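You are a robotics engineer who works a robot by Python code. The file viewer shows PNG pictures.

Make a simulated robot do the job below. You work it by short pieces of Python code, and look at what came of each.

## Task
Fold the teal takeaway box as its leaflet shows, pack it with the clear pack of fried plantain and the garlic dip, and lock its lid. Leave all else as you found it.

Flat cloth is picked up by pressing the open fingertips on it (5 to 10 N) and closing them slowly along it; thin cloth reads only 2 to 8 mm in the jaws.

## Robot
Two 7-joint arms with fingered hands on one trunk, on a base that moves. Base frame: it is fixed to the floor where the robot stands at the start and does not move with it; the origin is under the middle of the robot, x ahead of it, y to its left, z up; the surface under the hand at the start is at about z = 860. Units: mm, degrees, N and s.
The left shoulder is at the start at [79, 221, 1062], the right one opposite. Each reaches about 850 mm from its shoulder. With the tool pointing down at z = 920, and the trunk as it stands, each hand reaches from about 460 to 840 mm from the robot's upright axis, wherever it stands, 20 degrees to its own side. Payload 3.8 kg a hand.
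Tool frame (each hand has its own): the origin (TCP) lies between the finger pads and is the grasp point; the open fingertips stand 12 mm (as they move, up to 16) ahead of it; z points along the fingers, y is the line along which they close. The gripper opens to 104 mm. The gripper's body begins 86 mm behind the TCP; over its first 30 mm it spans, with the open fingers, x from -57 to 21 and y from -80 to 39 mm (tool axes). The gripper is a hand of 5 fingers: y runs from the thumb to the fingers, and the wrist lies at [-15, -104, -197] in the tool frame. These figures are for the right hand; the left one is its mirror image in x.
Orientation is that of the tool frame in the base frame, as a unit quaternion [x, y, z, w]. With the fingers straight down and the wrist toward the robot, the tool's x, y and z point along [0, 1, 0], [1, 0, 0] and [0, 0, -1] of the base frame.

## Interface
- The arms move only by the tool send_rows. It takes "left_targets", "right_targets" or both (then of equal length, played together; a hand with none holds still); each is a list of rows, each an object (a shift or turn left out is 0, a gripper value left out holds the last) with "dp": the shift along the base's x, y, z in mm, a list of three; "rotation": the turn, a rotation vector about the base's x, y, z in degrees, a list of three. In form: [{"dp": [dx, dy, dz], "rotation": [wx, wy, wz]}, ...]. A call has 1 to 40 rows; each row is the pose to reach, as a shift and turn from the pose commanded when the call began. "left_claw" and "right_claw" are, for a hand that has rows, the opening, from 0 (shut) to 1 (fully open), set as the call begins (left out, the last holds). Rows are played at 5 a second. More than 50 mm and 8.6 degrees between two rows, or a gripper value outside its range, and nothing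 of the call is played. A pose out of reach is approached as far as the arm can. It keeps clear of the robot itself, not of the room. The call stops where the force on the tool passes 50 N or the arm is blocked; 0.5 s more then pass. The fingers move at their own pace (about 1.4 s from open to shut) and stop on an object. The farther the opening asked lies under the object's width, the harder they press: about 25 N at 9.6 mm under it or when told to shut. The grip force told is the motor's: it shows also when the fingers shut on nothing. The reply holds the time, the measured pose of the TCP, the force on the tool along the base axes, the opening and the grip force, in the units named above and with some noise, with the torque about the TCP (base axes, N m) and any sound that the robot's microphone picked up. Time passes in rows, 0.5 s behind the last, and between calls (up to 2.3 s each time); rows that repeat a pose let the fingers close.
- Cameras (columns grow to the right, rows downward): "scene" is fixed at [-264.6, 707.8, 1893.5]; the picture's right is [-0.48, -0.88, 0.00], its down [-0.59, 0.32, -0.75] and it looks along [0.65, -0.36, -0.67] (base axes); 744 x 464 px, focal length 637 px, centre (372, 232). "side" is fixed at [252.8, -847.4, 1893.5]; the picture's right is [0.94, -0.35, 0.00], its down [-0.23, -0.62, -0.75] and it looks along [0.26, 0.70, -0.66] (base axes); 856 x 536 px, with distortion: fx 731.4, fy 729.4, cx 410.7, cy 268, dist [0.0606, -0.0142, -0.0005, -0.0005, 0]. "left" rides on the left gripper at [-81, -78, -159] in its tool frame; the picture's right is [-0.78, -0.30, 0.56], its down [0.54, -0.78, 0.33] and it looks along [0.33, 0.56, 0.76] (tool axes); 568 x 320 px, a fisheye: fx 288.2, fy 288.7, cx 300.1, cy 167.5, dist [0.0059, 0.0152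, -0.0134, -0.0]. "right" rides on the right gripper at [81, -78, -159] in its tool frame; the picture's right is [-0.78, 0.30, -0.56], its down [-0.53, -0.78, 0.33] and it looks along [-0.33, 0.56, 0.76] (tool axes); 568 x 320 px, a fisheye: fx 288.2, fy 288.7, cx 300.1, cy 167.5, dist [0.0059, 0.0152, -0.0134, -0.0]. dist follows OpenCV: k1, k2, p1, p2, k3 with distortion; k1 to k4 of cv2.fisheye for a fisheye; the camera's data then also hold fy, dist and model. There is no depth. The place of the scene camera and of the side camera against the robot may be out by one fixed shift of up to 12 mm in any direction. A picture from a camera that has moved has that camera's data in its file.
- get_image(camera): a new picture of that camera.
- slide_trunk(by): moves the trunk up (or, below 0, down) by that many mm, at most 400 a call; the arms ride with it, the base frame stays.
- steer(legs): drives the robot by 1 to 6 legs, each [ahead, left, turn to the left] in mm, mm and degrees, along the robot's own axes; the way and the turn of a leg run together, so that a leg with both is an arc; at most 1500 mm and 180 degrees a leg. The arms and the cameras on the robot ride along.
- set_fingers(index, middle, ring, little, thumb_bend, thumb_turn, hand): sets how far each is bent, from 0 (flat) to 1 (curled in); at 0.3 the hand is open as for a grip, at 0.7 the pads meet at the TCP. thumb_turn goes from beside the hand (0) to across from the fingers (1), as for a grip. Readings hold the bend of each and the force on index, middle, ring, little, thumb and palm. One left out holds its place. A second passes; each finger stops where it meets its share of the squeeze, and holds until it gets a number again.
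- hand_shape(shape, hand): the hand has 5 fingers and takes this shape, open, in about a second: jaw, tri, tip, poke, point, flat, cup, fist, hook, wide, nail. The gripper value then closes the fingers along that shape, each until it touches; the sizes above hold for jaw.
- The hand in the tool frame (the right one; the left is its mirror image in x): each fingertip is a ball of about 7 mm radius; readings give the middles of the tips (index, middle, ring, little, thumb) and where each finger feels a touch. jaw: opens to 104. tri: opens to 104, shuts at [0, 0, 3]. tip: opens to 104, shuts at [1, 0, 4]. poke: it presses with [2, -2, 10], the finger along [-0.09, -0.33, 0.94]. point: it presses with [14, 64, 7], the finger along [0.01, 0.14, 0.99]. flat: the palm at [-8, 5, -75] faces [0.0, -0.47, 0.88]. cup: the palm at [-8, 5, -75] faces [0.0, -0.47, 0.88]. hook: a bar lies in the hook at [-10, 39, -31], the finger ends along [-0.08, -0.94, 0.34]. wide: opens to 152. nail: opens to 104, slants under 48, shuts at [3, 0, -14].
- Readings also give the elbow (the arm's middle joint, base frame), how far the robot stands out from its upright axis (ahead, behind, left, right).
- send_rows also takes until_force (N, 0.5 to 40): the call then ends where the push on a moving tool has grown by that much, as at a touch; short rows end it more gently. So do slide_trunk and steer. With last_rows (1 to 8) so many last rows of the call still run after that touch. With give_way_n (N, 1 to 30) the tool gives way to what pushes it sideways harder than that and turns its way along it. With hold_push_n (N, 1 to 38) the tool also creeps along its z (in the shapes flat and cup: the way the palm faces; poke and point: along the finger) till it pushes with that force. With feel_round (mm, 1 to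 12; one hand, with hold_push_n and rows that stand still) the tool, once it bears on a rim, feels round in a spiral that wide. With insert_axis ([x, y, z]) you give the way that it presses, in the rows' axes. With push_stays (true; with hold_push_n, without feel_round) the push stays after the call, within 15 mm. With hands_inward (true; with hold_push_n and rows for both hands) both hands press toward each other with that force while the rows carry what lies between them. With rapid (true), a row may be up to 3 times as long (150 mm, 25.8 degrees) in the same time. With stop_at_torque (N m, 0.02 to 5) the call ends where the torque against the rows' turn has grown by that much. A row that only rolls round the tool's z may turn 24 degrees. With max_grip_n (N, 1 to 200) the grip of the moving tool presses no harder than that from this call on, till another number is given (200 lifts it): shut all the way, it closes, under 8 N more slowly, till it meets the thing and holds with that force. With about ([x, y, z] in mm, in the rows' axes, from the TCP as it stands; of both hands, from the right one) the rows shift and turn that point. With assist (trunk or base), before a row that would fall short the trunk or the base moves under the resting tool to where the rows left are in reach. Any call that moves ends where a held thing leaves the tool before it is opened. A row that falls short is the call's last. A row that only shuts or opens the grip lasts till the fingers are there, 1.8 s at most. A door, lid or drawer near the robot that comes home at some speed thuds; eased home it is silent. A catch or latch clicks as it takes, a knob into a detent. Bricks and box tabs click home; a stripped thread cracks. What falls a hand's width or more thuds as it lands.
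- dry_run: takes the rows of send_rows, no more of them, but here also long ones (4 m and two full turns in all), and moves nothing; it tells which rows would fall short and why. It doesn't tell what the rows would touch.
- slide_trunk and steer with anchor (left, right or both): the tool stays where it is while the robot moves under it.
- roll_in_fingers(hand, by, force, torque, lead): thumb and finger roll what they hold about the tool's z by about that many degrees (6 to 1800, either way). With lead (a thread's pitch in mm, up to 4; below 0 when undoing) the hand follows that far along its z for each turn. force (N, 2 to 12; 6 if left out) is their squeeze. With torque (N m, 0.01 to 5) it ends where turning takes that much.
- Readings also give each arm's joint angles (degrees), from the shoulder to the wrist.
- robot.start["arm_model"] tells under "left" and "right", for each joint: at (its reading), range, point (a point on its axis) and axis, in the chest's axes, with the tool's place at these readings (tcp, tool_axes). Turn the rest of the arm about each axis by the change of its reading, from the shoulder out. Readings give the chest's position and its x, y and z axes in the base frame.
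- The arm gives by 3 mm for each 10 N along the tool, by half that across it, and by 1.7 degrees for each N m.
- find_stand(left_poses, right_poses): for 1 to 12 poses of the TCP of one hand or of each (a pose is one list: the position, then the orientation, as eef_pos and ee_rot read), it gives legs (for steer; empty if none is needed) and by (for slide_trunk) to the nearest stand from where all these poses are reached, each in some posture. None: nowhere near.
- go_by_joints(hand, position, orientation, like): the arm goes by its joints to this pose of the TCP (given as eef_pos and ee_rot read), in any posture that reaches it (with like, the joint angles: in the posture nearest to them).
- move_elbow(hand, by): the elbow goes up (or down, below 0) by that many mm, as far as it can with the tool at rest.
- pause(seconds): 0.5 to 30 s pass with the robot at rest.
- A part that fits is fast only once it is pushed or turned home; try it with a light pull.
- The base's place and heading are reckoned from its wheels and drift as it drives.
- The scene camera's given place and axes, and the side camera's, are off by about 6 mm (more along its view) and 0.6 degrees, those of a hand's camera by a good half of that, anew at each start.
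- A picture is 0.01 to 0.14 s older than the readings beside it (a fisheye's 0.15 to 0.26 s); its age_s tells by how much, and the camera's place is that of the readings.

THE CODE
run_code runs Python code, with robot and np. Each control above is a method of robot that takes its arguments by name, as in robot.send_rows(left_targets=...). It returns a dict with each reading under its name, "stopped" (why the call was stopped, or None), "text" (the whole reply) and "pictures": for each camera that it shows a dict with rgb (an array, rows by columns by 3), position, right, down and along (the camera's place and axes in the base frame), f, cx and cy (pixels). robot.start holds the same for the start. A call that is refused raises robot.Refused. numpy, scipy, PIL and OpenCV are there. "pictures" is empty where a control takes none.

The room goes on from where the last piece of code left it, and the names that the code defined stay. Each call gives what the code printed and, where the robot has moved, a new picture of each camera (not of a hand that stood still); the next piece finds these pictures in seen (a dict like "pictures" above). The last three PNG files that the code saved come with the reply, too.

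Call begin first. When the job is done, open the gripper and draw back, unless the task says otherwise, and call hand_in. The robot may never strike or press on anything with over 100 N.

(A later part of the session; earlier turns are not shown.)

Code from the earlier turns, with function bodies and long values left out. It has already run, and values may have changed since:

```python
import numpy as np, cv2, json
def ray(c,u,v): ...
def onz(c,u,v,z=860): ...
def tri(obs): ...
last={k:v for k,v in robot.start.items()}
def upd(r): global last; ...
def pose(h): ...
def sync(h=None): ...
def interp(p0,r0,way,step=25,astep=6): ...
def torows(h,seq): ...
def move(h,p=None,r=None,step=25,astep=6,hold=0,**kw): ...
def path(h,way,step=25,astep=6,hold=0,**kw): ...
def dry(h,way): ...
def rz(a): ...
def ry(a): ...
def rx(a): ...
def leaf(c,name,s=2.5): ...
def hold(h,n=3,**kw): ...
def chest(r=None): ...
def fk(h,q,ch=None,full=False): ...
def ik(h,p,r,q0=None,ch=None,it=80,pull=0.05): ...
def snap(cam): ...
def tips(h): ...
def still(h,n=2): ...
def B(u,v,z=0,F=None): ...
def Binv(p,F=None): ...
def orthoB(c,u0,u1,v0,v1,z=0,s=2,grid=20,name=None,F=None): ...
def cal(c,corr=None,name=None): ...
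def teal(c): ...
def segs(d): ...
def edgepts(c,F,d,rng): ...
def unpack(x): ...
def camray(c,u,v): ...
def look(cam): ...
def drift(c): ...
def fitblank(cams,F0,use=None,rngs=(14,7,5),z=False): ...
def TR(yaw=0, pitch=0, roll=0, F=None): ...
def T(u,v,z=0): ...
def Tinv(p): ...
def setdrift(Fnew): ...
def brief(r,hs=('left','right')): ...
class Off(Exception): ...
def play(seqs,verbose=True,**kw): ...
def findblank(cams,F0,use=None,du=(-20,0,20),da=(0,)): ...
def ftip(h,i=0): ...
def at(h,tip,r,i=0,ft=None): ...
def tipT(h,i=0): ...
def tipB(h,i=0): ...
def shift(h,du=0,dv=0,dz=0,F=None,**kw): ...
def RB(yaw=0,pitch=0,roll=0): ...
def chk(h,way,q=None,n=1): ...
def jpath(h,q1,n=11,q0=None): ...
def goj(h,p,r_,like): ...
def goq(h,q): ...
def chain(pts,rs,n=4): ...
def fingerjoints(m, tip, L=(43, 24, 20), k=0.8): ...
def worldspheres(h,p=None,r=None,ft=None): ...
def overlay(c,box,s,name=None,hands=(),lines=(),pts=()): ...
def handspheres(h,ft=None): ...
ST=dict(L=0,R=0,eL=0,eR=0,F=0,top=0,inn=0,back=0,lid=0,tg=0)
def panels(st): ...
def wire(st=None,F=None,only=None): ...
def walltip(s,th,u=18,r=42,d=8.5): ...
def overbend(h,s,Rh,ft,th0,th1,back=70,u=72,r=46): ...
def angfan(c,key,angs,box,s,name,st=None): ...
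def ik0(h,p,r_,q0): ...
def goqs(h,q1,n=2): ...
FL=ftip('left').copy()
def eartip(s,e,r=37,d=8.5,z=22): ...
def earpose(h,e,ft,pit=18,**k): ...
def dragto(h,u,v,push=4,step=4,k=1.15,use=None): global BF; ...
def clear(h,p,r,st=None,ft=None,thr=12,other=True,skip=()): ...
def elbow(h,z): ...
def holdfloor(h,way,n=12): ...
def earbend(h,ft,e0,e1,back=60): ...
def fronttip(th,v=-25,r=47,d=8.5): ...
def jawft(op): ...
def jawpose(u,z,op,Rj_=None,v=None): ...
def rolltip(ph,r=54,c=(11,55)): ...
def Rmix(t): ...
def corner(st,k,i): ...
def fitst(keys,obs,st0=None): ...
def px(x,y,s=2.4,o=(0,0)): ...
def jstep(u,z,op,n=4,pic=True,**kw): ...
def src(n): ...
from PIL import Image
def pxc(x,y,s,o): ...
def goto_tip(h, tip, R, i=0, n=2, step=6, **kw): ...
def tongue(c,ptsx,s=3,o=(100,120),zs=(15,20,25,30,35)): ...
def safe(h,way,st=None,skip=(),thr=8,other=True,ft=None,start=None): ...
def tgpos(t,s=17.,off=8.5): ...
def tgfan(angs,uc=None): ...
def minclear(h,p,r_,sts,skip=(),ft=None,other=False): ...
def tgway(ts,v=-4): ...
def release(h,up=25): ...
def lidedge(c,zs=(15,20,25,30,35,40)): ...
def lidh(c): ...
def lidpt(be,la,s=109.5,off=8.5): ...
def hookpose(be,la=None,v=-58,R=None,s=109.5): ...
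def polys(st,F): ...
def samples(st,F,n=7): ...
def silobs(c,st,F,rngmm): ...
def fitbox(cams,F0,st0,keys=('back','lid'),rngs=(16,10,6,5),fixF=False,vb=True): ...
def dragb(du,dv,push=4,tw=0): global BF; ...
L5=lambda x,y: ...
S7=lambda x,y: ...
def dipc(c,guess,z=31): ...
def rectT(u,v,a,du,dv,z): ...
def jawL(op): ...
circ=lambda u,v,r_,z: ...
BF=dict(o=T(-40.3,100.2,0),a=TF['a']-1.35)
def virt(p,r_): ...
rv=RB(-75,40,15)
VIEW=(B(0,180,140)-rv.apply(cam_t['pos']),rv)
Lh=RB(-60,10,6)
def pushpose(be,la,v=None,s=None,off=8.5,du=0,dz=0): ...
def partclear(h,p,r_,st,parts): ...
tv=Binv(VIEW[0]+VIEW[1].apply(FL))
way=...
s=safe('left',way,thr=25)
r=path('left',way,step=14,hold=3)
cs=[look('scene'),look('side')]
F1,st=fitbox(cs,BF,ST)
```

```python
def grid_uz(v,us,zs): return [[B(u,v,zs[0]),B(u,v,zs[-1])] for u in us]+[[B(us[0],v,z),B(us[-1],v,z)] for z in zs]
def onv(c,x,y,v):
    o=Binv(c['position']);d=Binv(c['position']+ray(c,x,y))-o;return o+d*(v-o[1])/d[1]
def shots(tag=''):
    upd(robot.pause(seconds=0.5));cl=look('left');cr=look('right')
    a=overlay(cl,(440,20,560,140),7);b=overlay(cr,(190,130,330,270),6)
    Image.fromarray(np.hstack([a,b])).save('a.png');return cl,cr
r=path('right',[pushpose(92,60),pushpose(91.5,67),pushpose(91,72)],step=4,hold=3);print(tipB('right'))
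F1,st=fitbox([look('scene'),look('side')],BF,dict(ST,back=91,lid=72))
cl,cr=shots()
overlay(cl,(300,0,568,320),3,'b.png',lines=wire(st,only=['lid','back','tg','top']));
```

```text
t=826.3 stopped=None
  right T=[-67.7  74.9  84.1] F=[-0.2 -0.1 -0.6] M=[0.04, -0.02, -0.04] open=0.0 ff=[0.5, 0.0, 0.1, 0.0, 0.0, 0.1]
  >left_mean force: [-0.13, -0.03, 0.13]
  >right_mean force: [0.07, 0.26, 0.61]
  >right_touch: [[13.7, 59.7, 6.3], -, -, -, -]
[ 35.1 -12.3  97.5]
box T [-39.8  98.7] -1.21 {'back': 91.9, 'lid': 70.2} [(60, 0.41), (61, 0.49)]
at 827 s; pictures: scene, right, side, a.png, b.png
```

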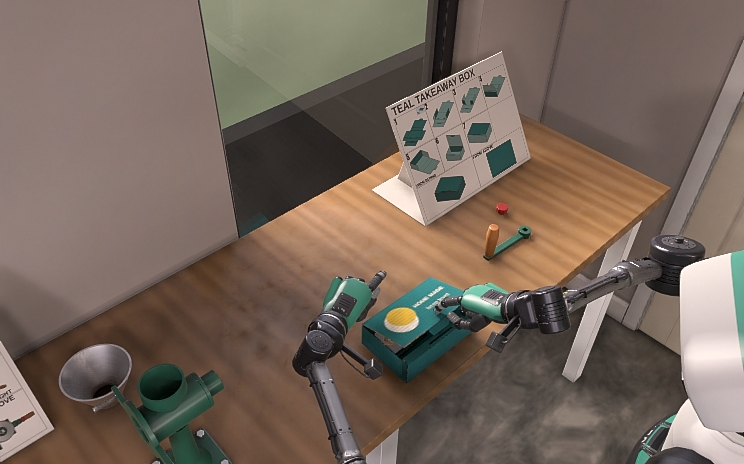

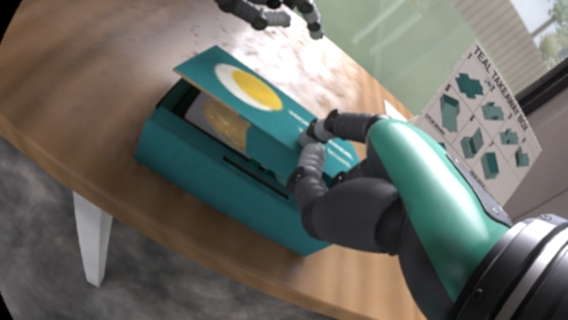

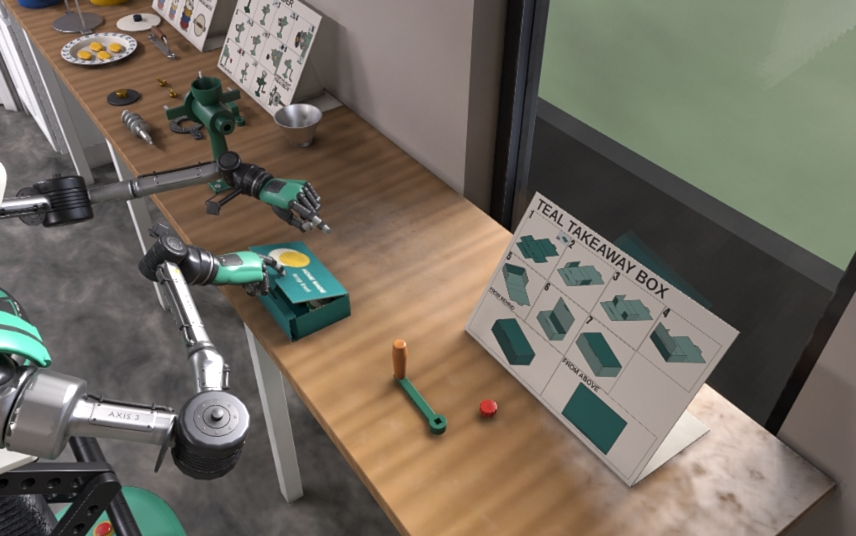

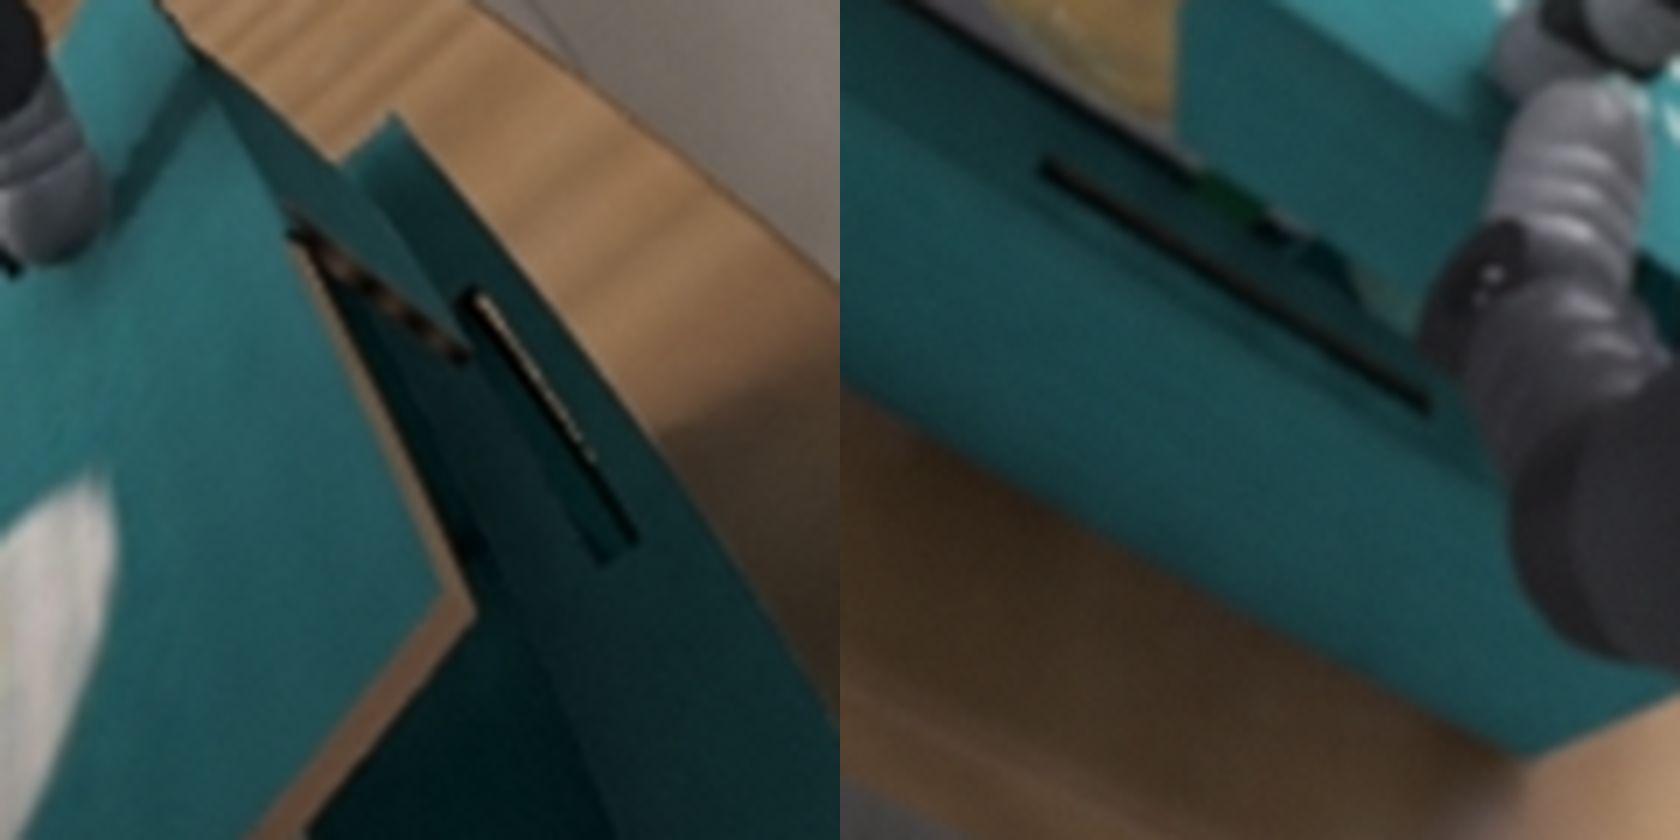

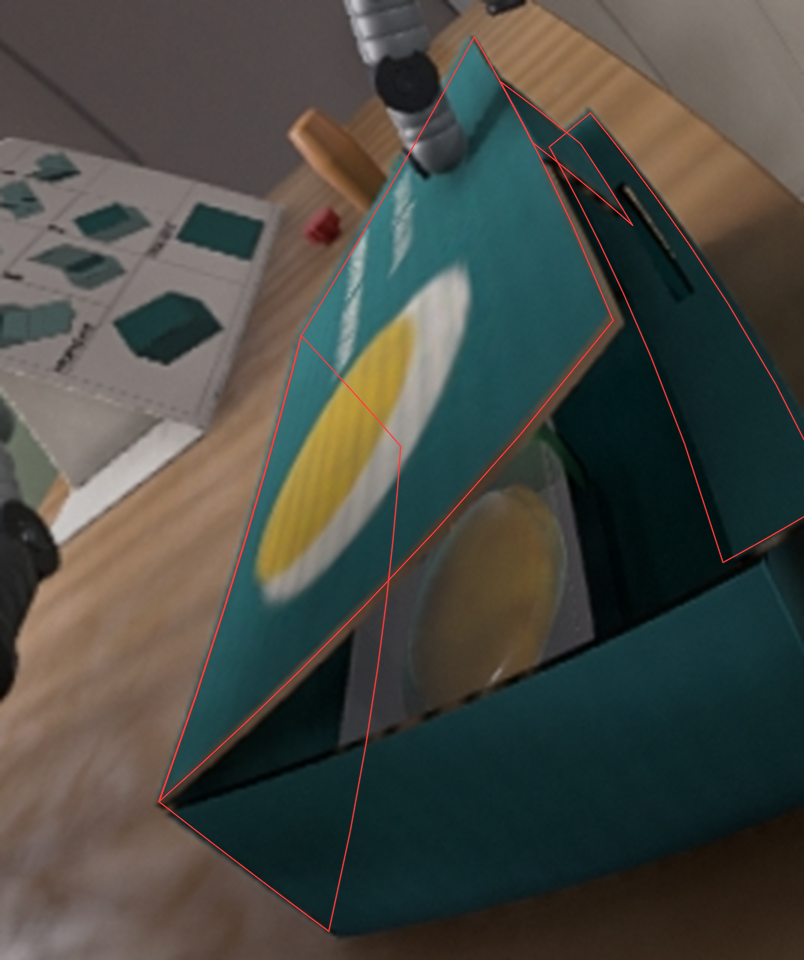

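```python
L7=lambda x,y:pxc(x,y,7,(440,20))
print('cam',Binv(cl['position']))
print('slot',[Binv(onz(cl,*L7(x,y),z=BF['o'][2]+56)).round(1).tolist() for x,y in((600,567),(640,543),(455,298),(480,285))])
print('tip',[onv(cl,*L7(466,358),v).round(1).tolist() for v in(19,20,21)],'root',onv(cl,*L7(293,226),30).round(1))
print('strip far corners',[Binv(onz(cl,*L7(x,y),z=BF['o'][2]+56)).round(1).tolist() for x,y in((392,112),(338,163))])
```

```text
cam [  1.8 182.2 141.6]
slot [[8.4, 29.7, 56.0], [4.4, 30.3, 56.0], [7.1, -33.8, 56.0], [4.0, -32.4, 56.0]]
tip [[8.1, 19.0, 72.3], [8.1, 20.0, 72.8], [8.0, 21.0, 73.2]] root [12.1 30.  93.3]
strip far corners [[-0.4, -98.7, 56.0], [10.1, -96.6, 56.0]]
at 827 s; pictures: none, as the robot has not moved
```

```python
r=shift('right',du=-4.6,dz=-10.5,F=BF,step=1.5,hold=3);print(tipB('right'))
cl,cr=shots()
```

```text
t=829.2 stopped=None
  right T=[-72.   75.1  73.3] F=[ 0.8 -0.3 -0.4] M=[0.02, -0.03, 0.03] open=95.9 ff=[0.5, 0.1, 0.1, 0.1, 0.0, 0.0]
  >left_mean force: [-0.23, 0.09, 0.05]
  >right_mean force: [0.43, 0.4, 0.56]
  >right_touch: [[13.8, 58.5, 6.8], -, -, -, -]
[ 27.8 -11.6  85.5]
at 830 s; pictures: scene, right, side, a.png
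```

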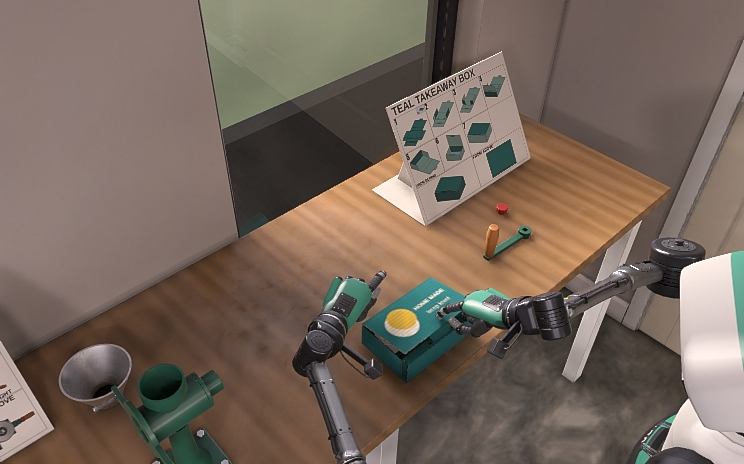

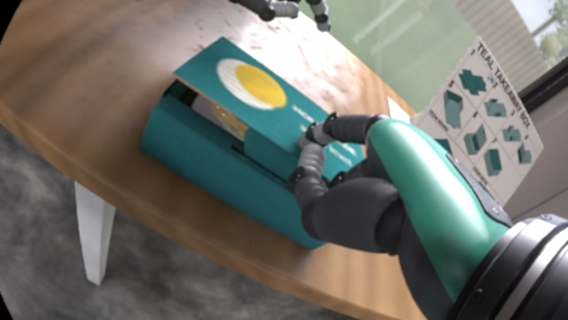

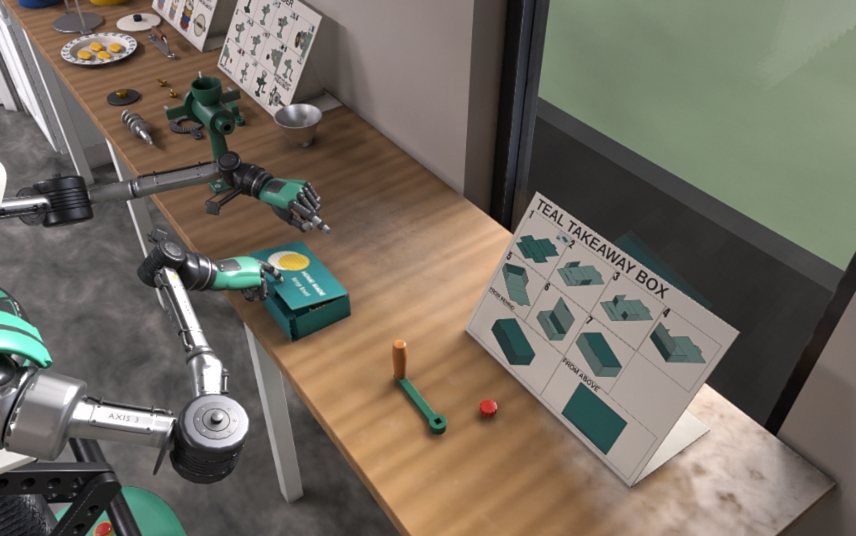

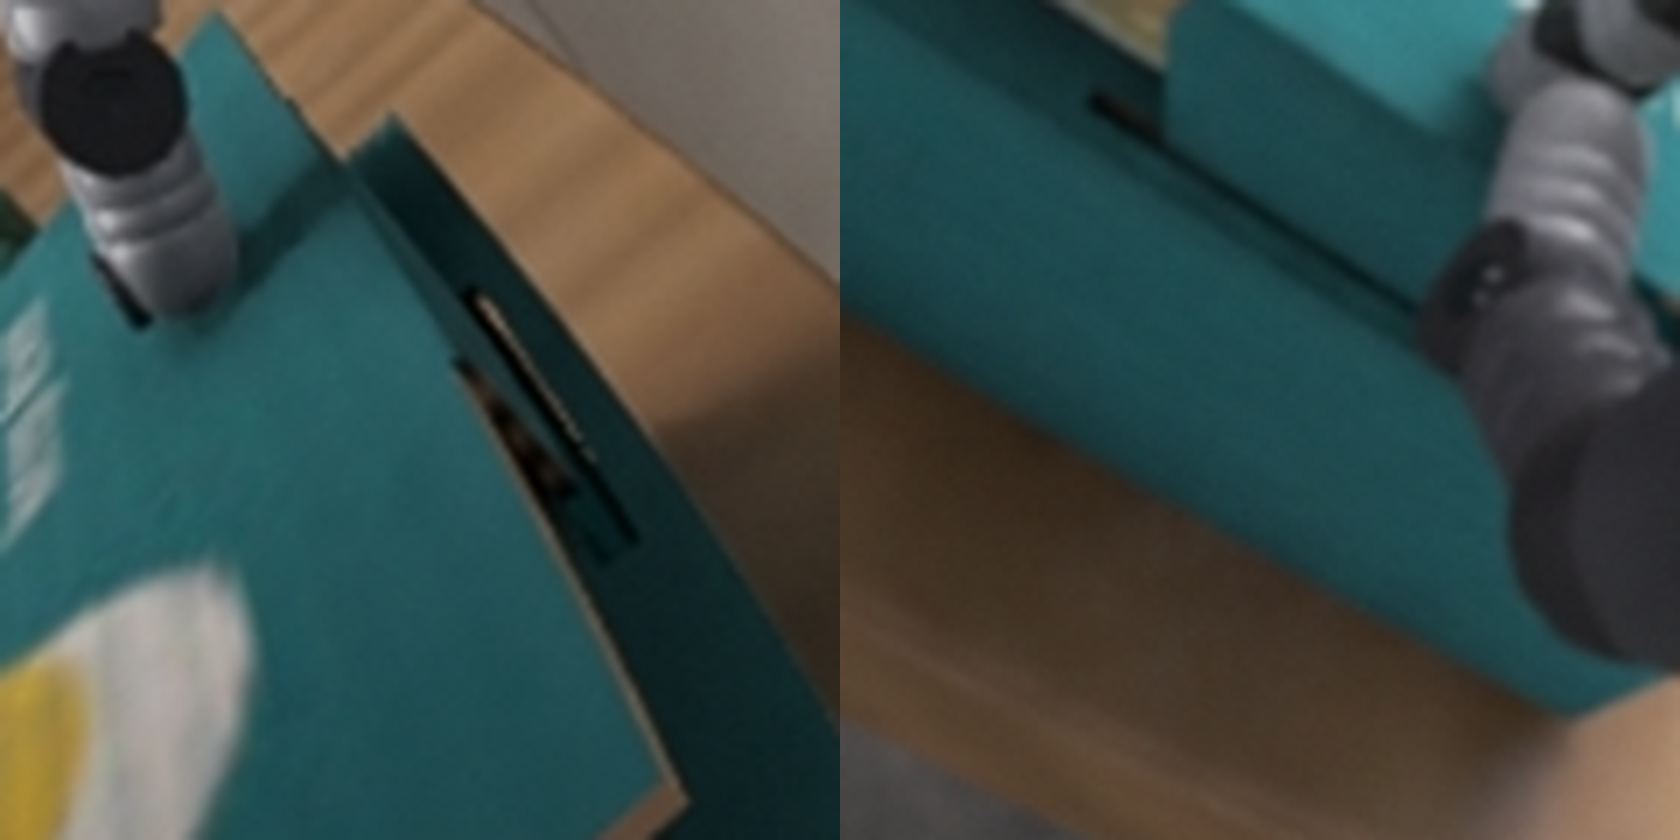

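```python
print('tip',onv(cl,*L7(566,495),20).round(1),onv(cl,*L7(578,490),20).round(1),onv(cl,*L7(553,500),20).round(1))
F1,st=fitbox([look('scene'),look('side')],BF,dict(ST,back=92,lid=77))
r=shift('right',du=-2.2,dz=0,F=BF,step=1,hold=3);print(tipB('right'))
cl,cr=shots()
F1,st=fitbox([look('scene'),look('side')],BF,dict(ST,back=92,lid=77))
overlay(cl,(490,50,545,110),16,'b.png');
```

```text
tip [ 7.7 20.  57.8] [ 6.6 20.  57.5] [ 8.9 20.  58.1]
box T [-39.8  98.6] -1.19 {'back': 91.9, 'lid': 76.6} [(62, 0.68), (60, 0.51)]
t=831.0 stopped=None
  right T=[-74.3  75.1  72. ] F=[-0.2 -0.4  0. ] M=[0.02, -0.04, 0.03] open=95.9 ff=[0.5, 0.0, 0.0, 0.1, 0.0, 0.1]
  >left_mean force: [-0.12, 0.13, -0.1]
  >right_mean force: [0.44, 0.23, 0.78]
  >right_touch: [[13.9, 59.9, 6.3], -, -, -, -]
[ 26.4 -12.3  84.3]
box T [-39.8  98.7] -1.17 {'back': 91.9, 'lid': 76.7} [(62, 0.59), (60, 0.53)]
at 832 s; pictures: scene, side, a.png, b.png
```

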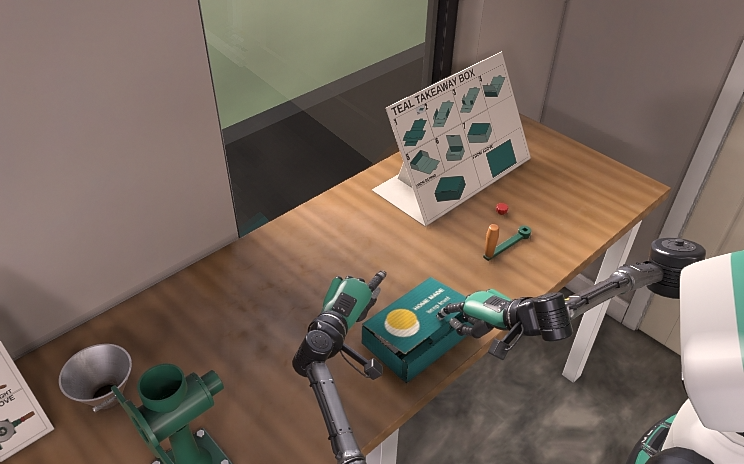

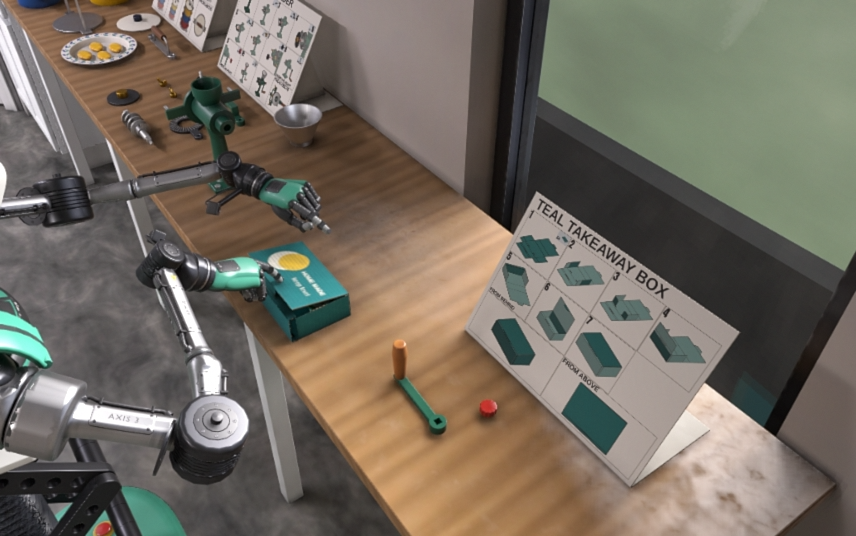

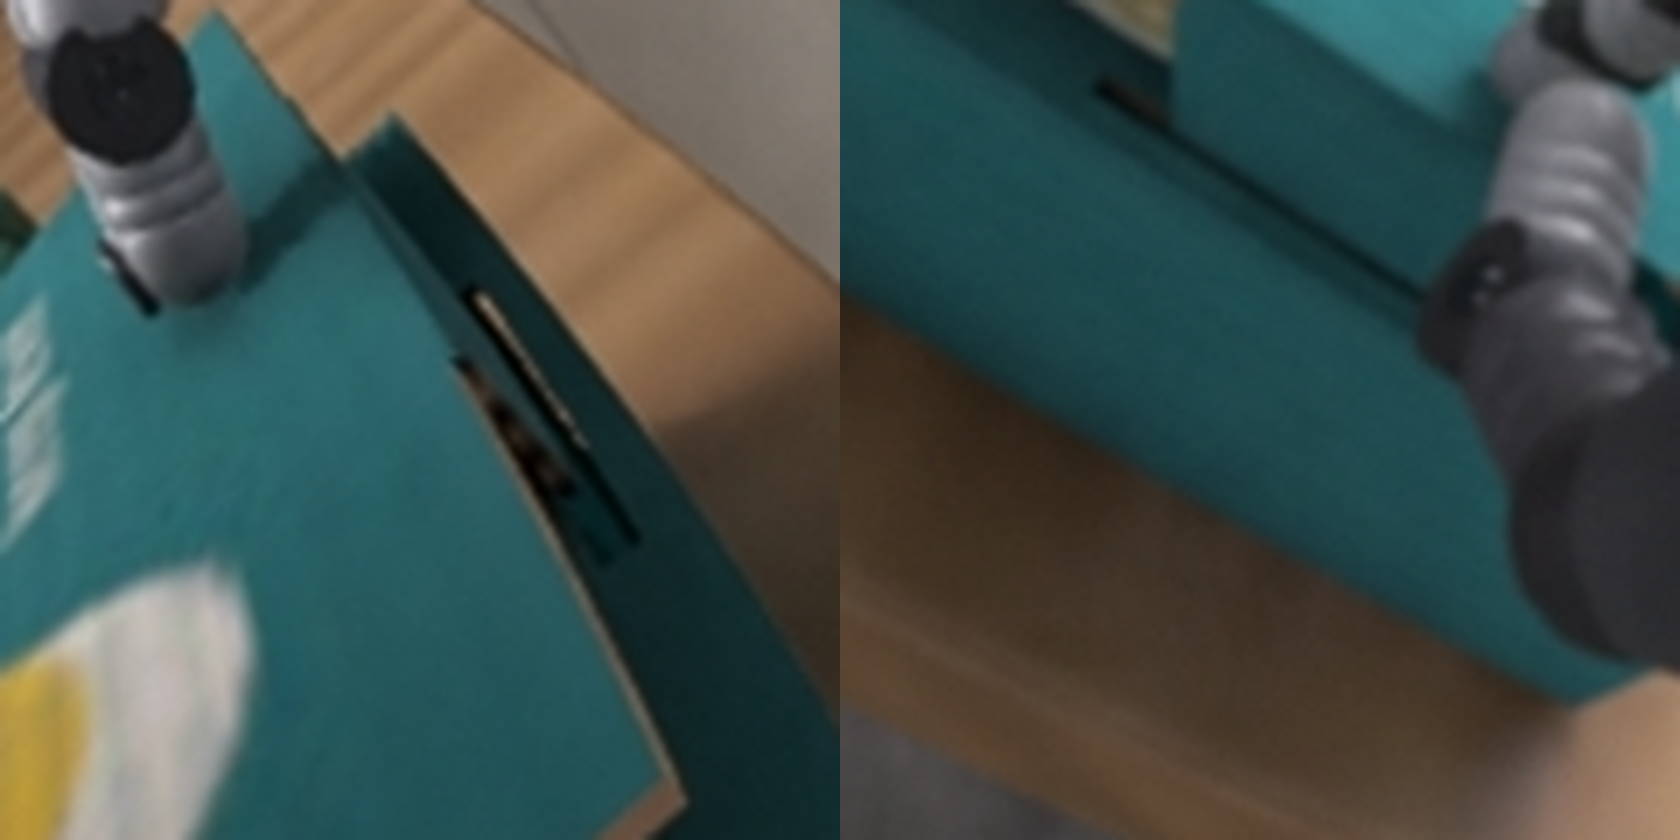

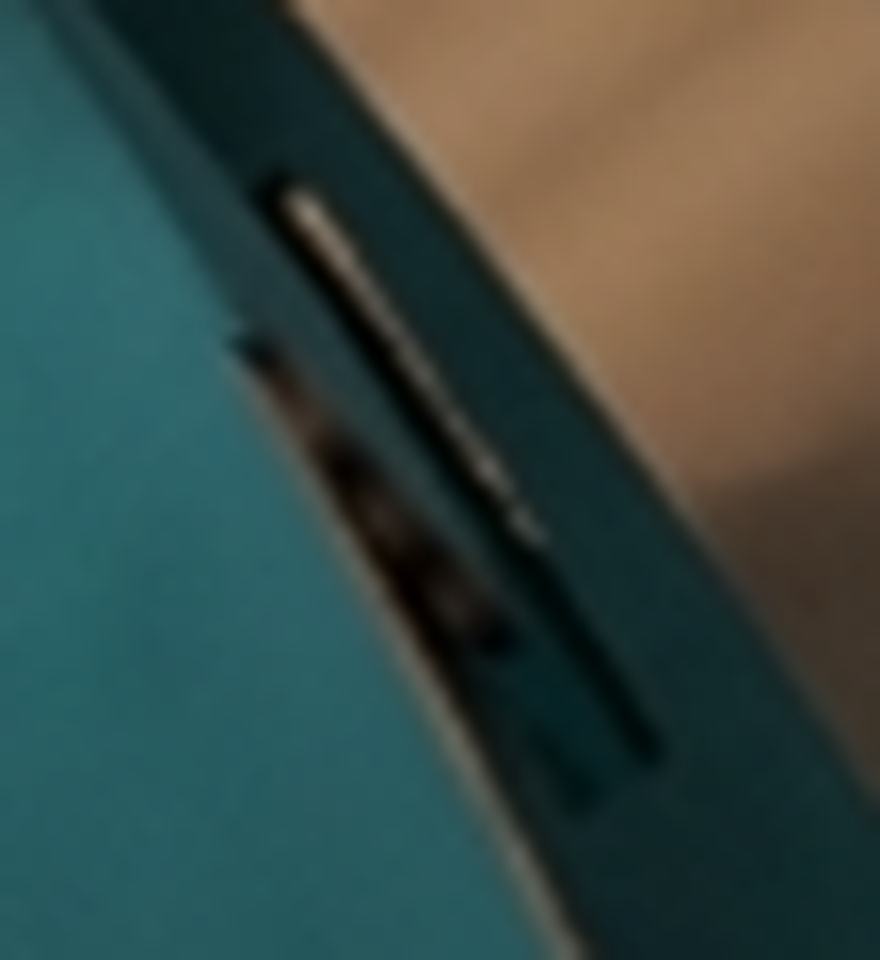

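```python
r=shift('right',du=0,dz=-6,F=BF,step=0.8,hold=1,until_force=2.5);print(tipB('right'))
cl,cr=shots();brief(last,('right',))
F1,st=fitbox([look('scene'),look('side')],BF,dict(ST,back=92,lid=78))
overlay(cl,(490,50,545,110),16,'b.png');
```

```text
t=833.6 stopped=None
  right T=[-74.3  75.5  67.1] F=[ 0.6 -0.4  0.3] M=[-0.02, 0.0, 0.0] open=0.0 ff=[0.3, 0.1, 0.0, 0.1, 0.0, 0.1]
  >right_touch: [[14.0, 60.8, 6.5], -, -, -, -]
[ 28.6 -11.3  79.6]
t=834.2 stopped=None
  right T=[-74.1  75.6  67.2] F=[0.3 0.1 1. ] M=[0.01, -0.05, -0.03] open=0.0 ff=[0.5, 0.0, 0.1, 0.0, 0.0, 0.0]
  >left_mean force: [0.08, 0.13, -0.14]
  >right_mean force: [-0.39, 0.19, 0.08]
  >right_touch: [[14.3, 60.4, 6.1], -, -, -, -]
box T [-39.8  98.6] -1.18 {'back': 91.9, 'lid': 79.7} [(63, 0.66), (60, 0.54)]
at 834 s; pictures: scene, right, side, a.png, b.png
```

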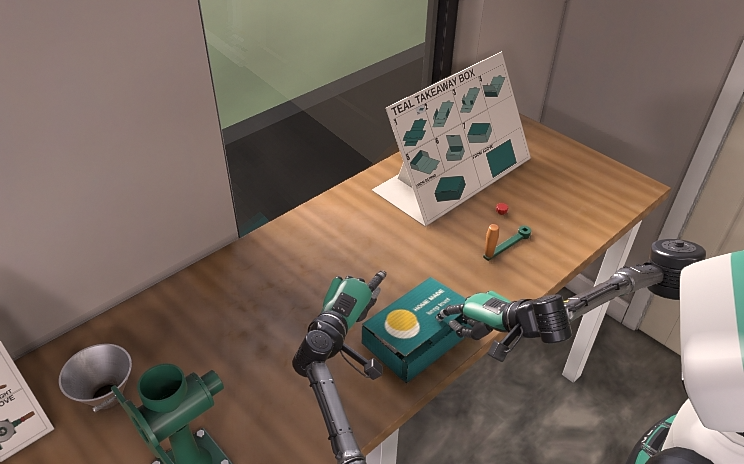

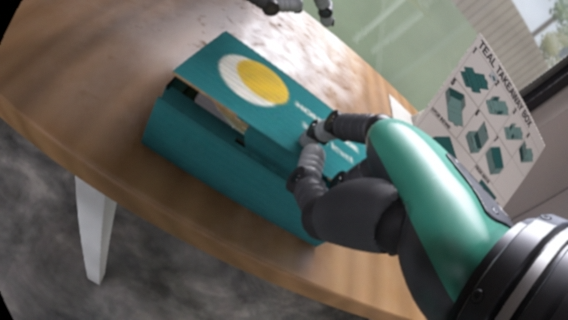

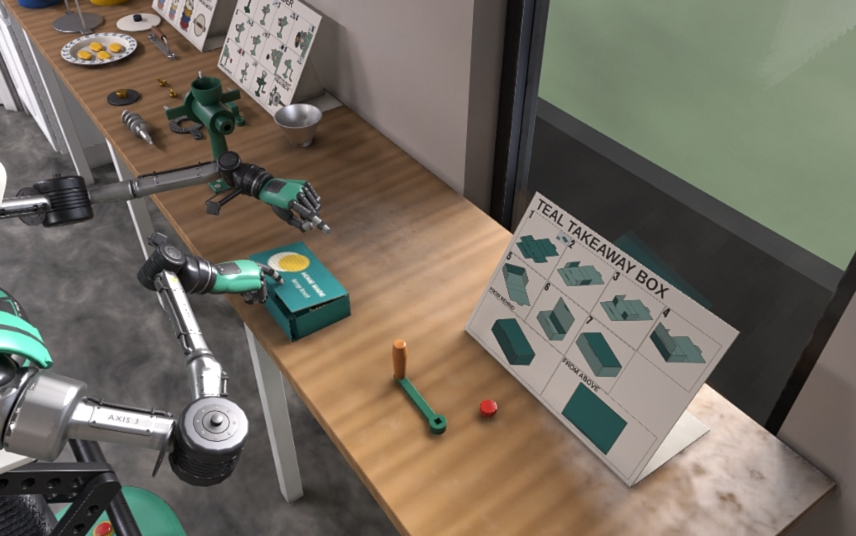

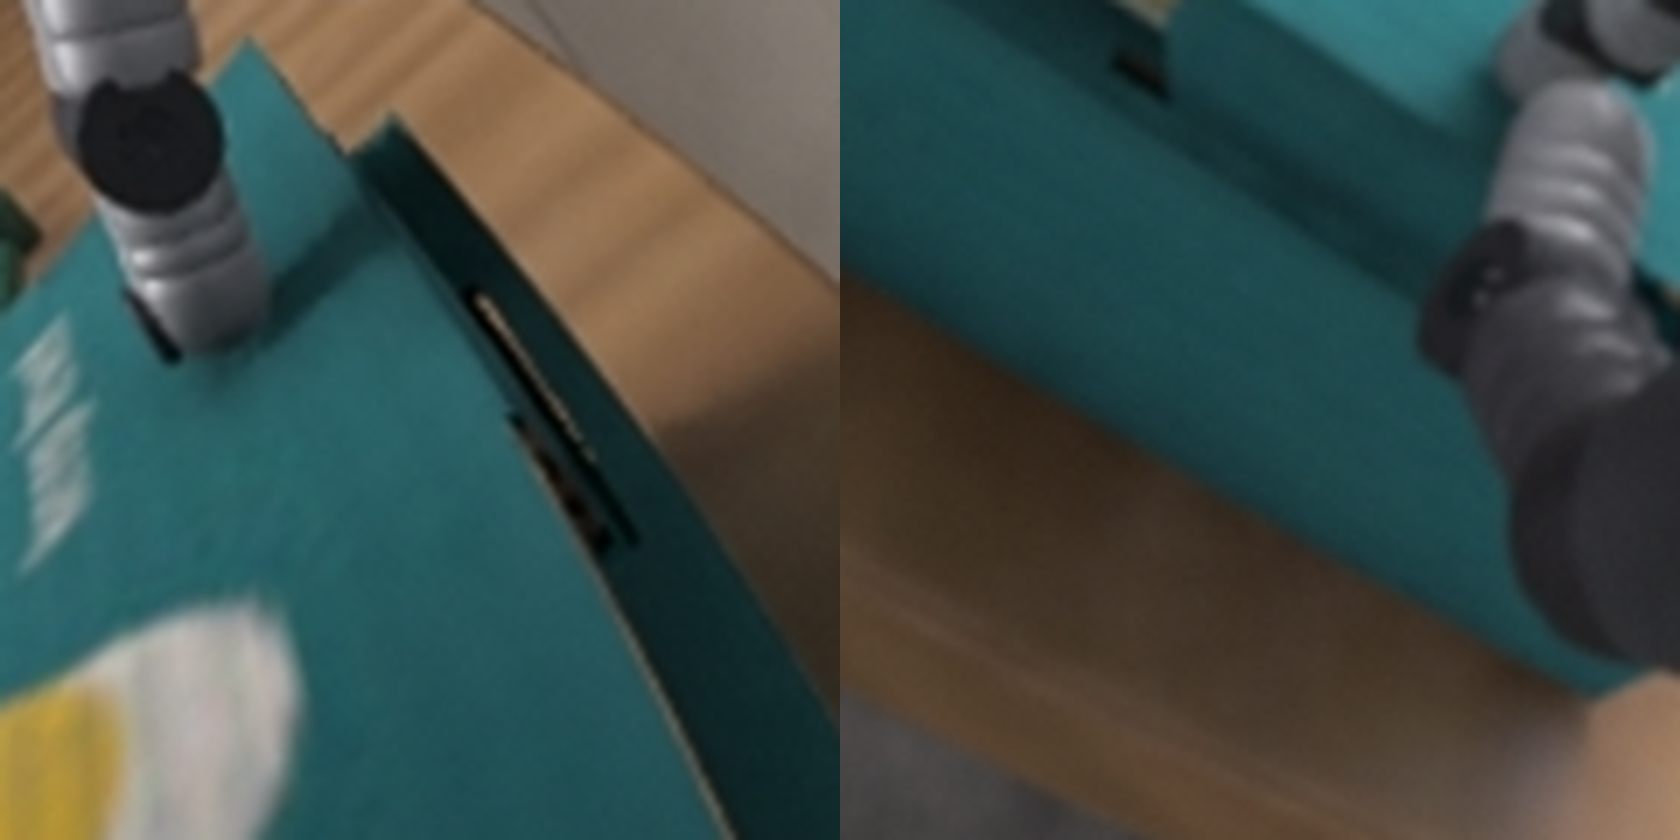

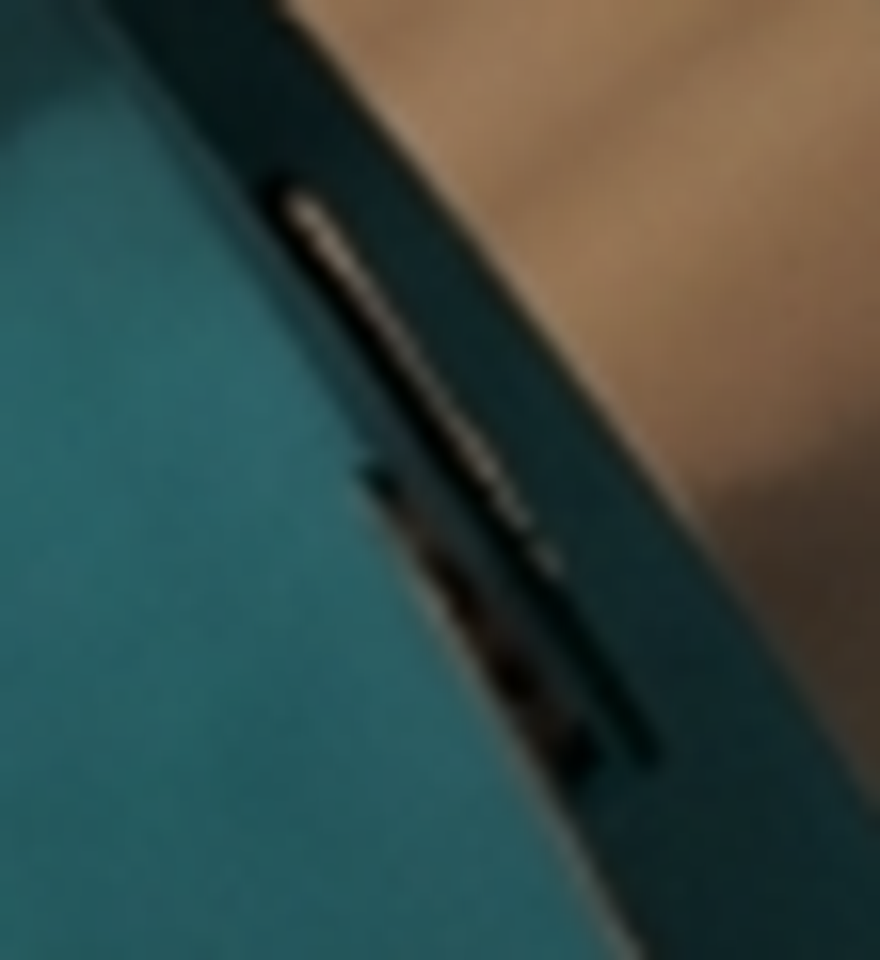

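```python
r=shift('right',du=-1.0,dz=-18,F=BF,step=1.0,hold=1,until_force=6);print(tipB('right'))
cl,cr=shots();brief(last,('right',))
F1,st=fitbox([look('scene'),look('side')],BF,dict(ST,back=92,lid=86))
overlay(cl,(300,0,568,320),3,'b.png');
```

```text
t=838.4 stopped=None
  right T=[-76.   75.7  52.5] F=[-1.2 -0.2  4.2] M=[0.15, -0.3, 0.04] open=0.0 ff=[4.7, 0.0, 0.0, 0.0, 0.1, 0.0]
  >right_touch: [[14.4, 63.8, 4.5], -, -, -, -]
  >heard: click, click
[ 27.3 -11.8  66.4]
t=838.9 stopped=None
  right T=[-75.6  76.2  52.2] F=[-0.1  0.8  3.2] M=[0.12, -0.23, 0.03] open=96.1 ff=[4.1, 0.0, 0.0, 0.1, 0.0, 0.0]
  >left_mean force: [0.14, 0.09, 0.1]
  >right_mean force: [-0.17, 0.33, 4.61]
  >right_touch: [[14.2, 61.9, 3.6], -, -, -, -]
box T [-39.9  98.5] -1.15 {'back': 91.9, 'lid': 86.8} [(65, 0.49), (67, 0.56)]
at 839 s; pictures: scene, right, side, a.png, b.png
```

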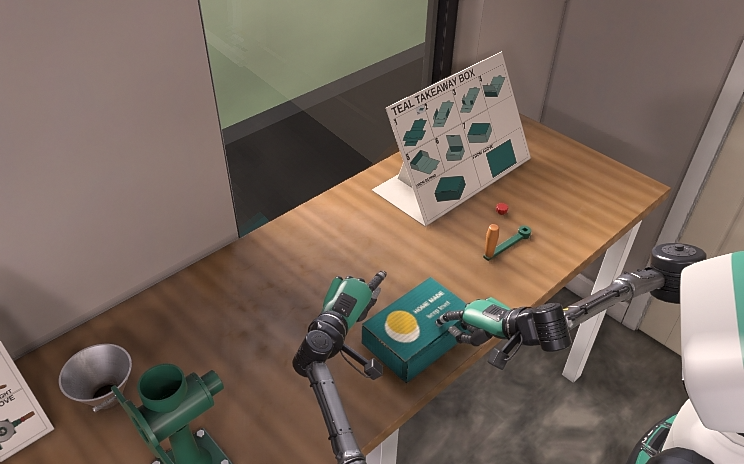

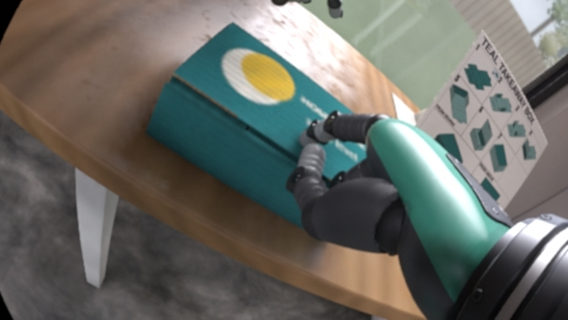

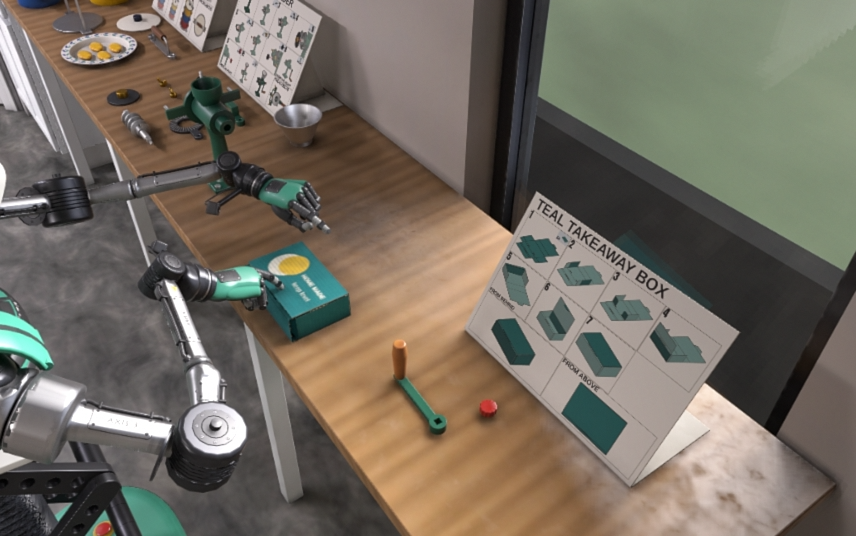

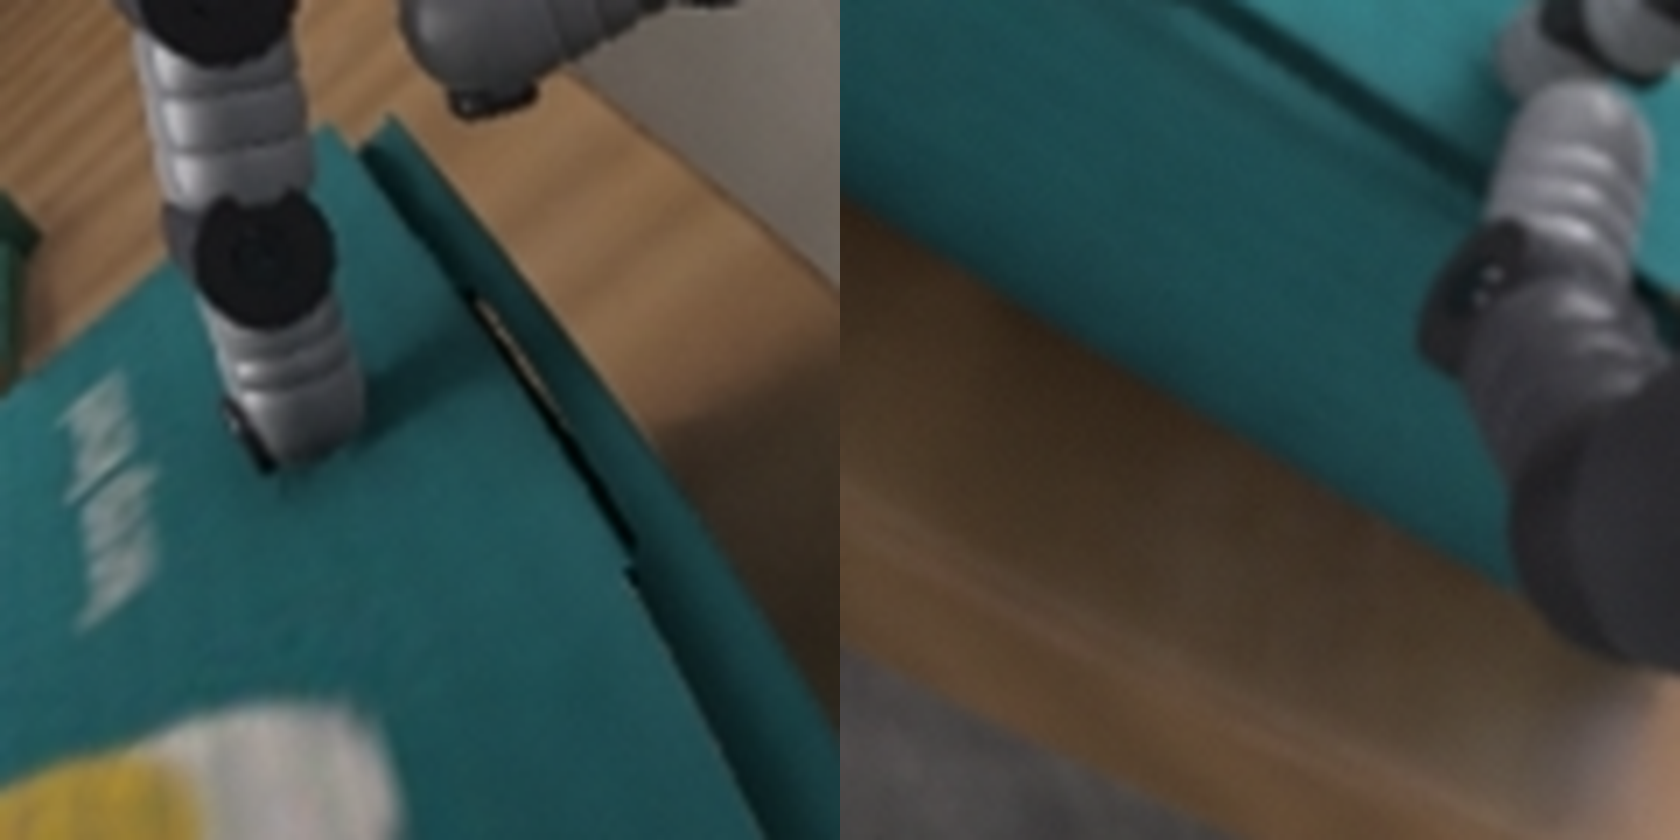

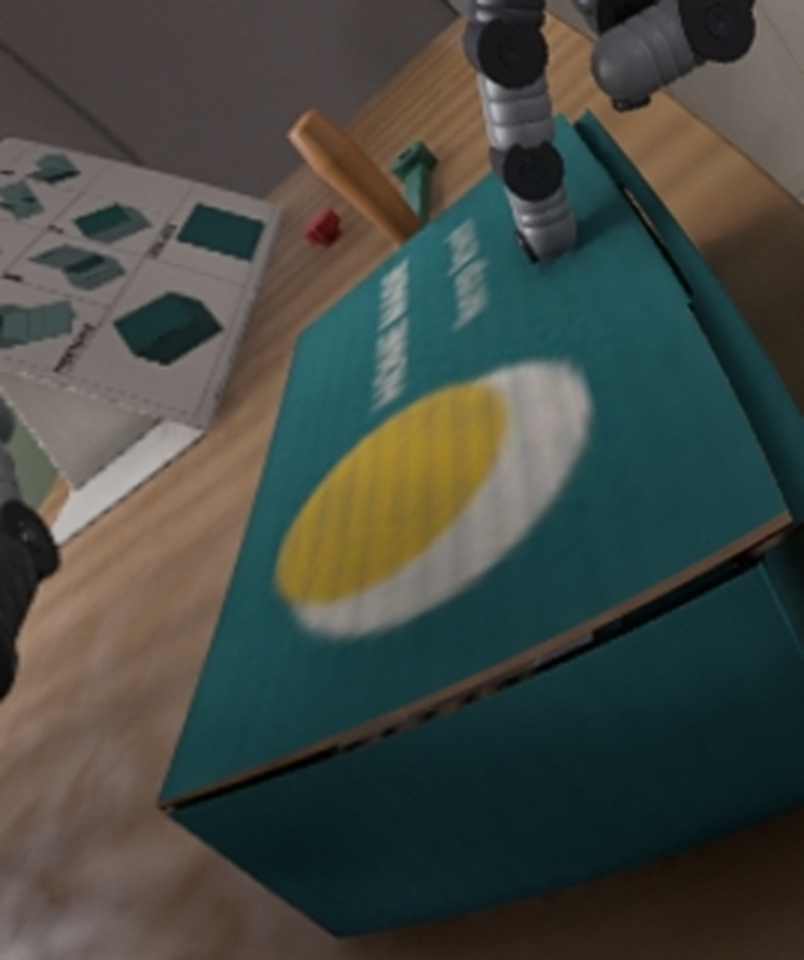

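```python
ims=[]
for n in (8,12):
    r=hold('right',8,hold_push_n=n,push_stays=True);print(n,tipB('right'))
    F1,st=fitbox([look('scene'),look('side')],BF,dict(ST,back=92,lid=87))
    ims.append(overlay(look('left'),(440,20,568,260),5))
Image.fromarray(np.hstack(ims)).save('a.png')
```

```text
t=840.7 stopped=None
  right T=[-73.9  76.3  49.3] F=[-2.  -0.7  7.5] M=[0.23, -0.44, -0.04] open=96.1 ff=[7.4, 0.1, 0.1, 0.0, 0.0, 0.0]
  >left_mean force: [0.03, -0.11, 0.03]
  >right_mean force: [-0.55, -0.35, 6.01]
  >right_still pressing with: 8
  >right_touch: [[13.5, 62.1, 3.5], -, -, -, -]
8 [ 28.  -11.4  64.1]
box T [-39.8  98.5] -1.12 {'back': 91.9, 'lid': 87.9} [(67, 0.65), (66, 0.5)]
t=842.6 stopped=None
  right T=[-75.8  75.7  47.8] F=[-3.2 -0.8 11.1] M=[0.32, -0.67, -0.02] open=0.0 ff=[11.3, 0.0, 0.0, 0.1, 0.0, 0.0]
  >left_mean force: [-0.05, -0.1, 0.16]
  >right_mean force: [-3.02, -0.98, 10.02]
  >right_still pressing with: 12
  >right_touch: [[13.9, 61.9, 4.4], -, -, -, -]
12 [ 26.1 -12.2  63.3]
box T [-39.7  98.5] -1.12 {'back': 92.0, 'lid': 87.9} [(67, 0.51), (66, 0.52)]
at 843 s; pictures: scene, right, side, a.png
```

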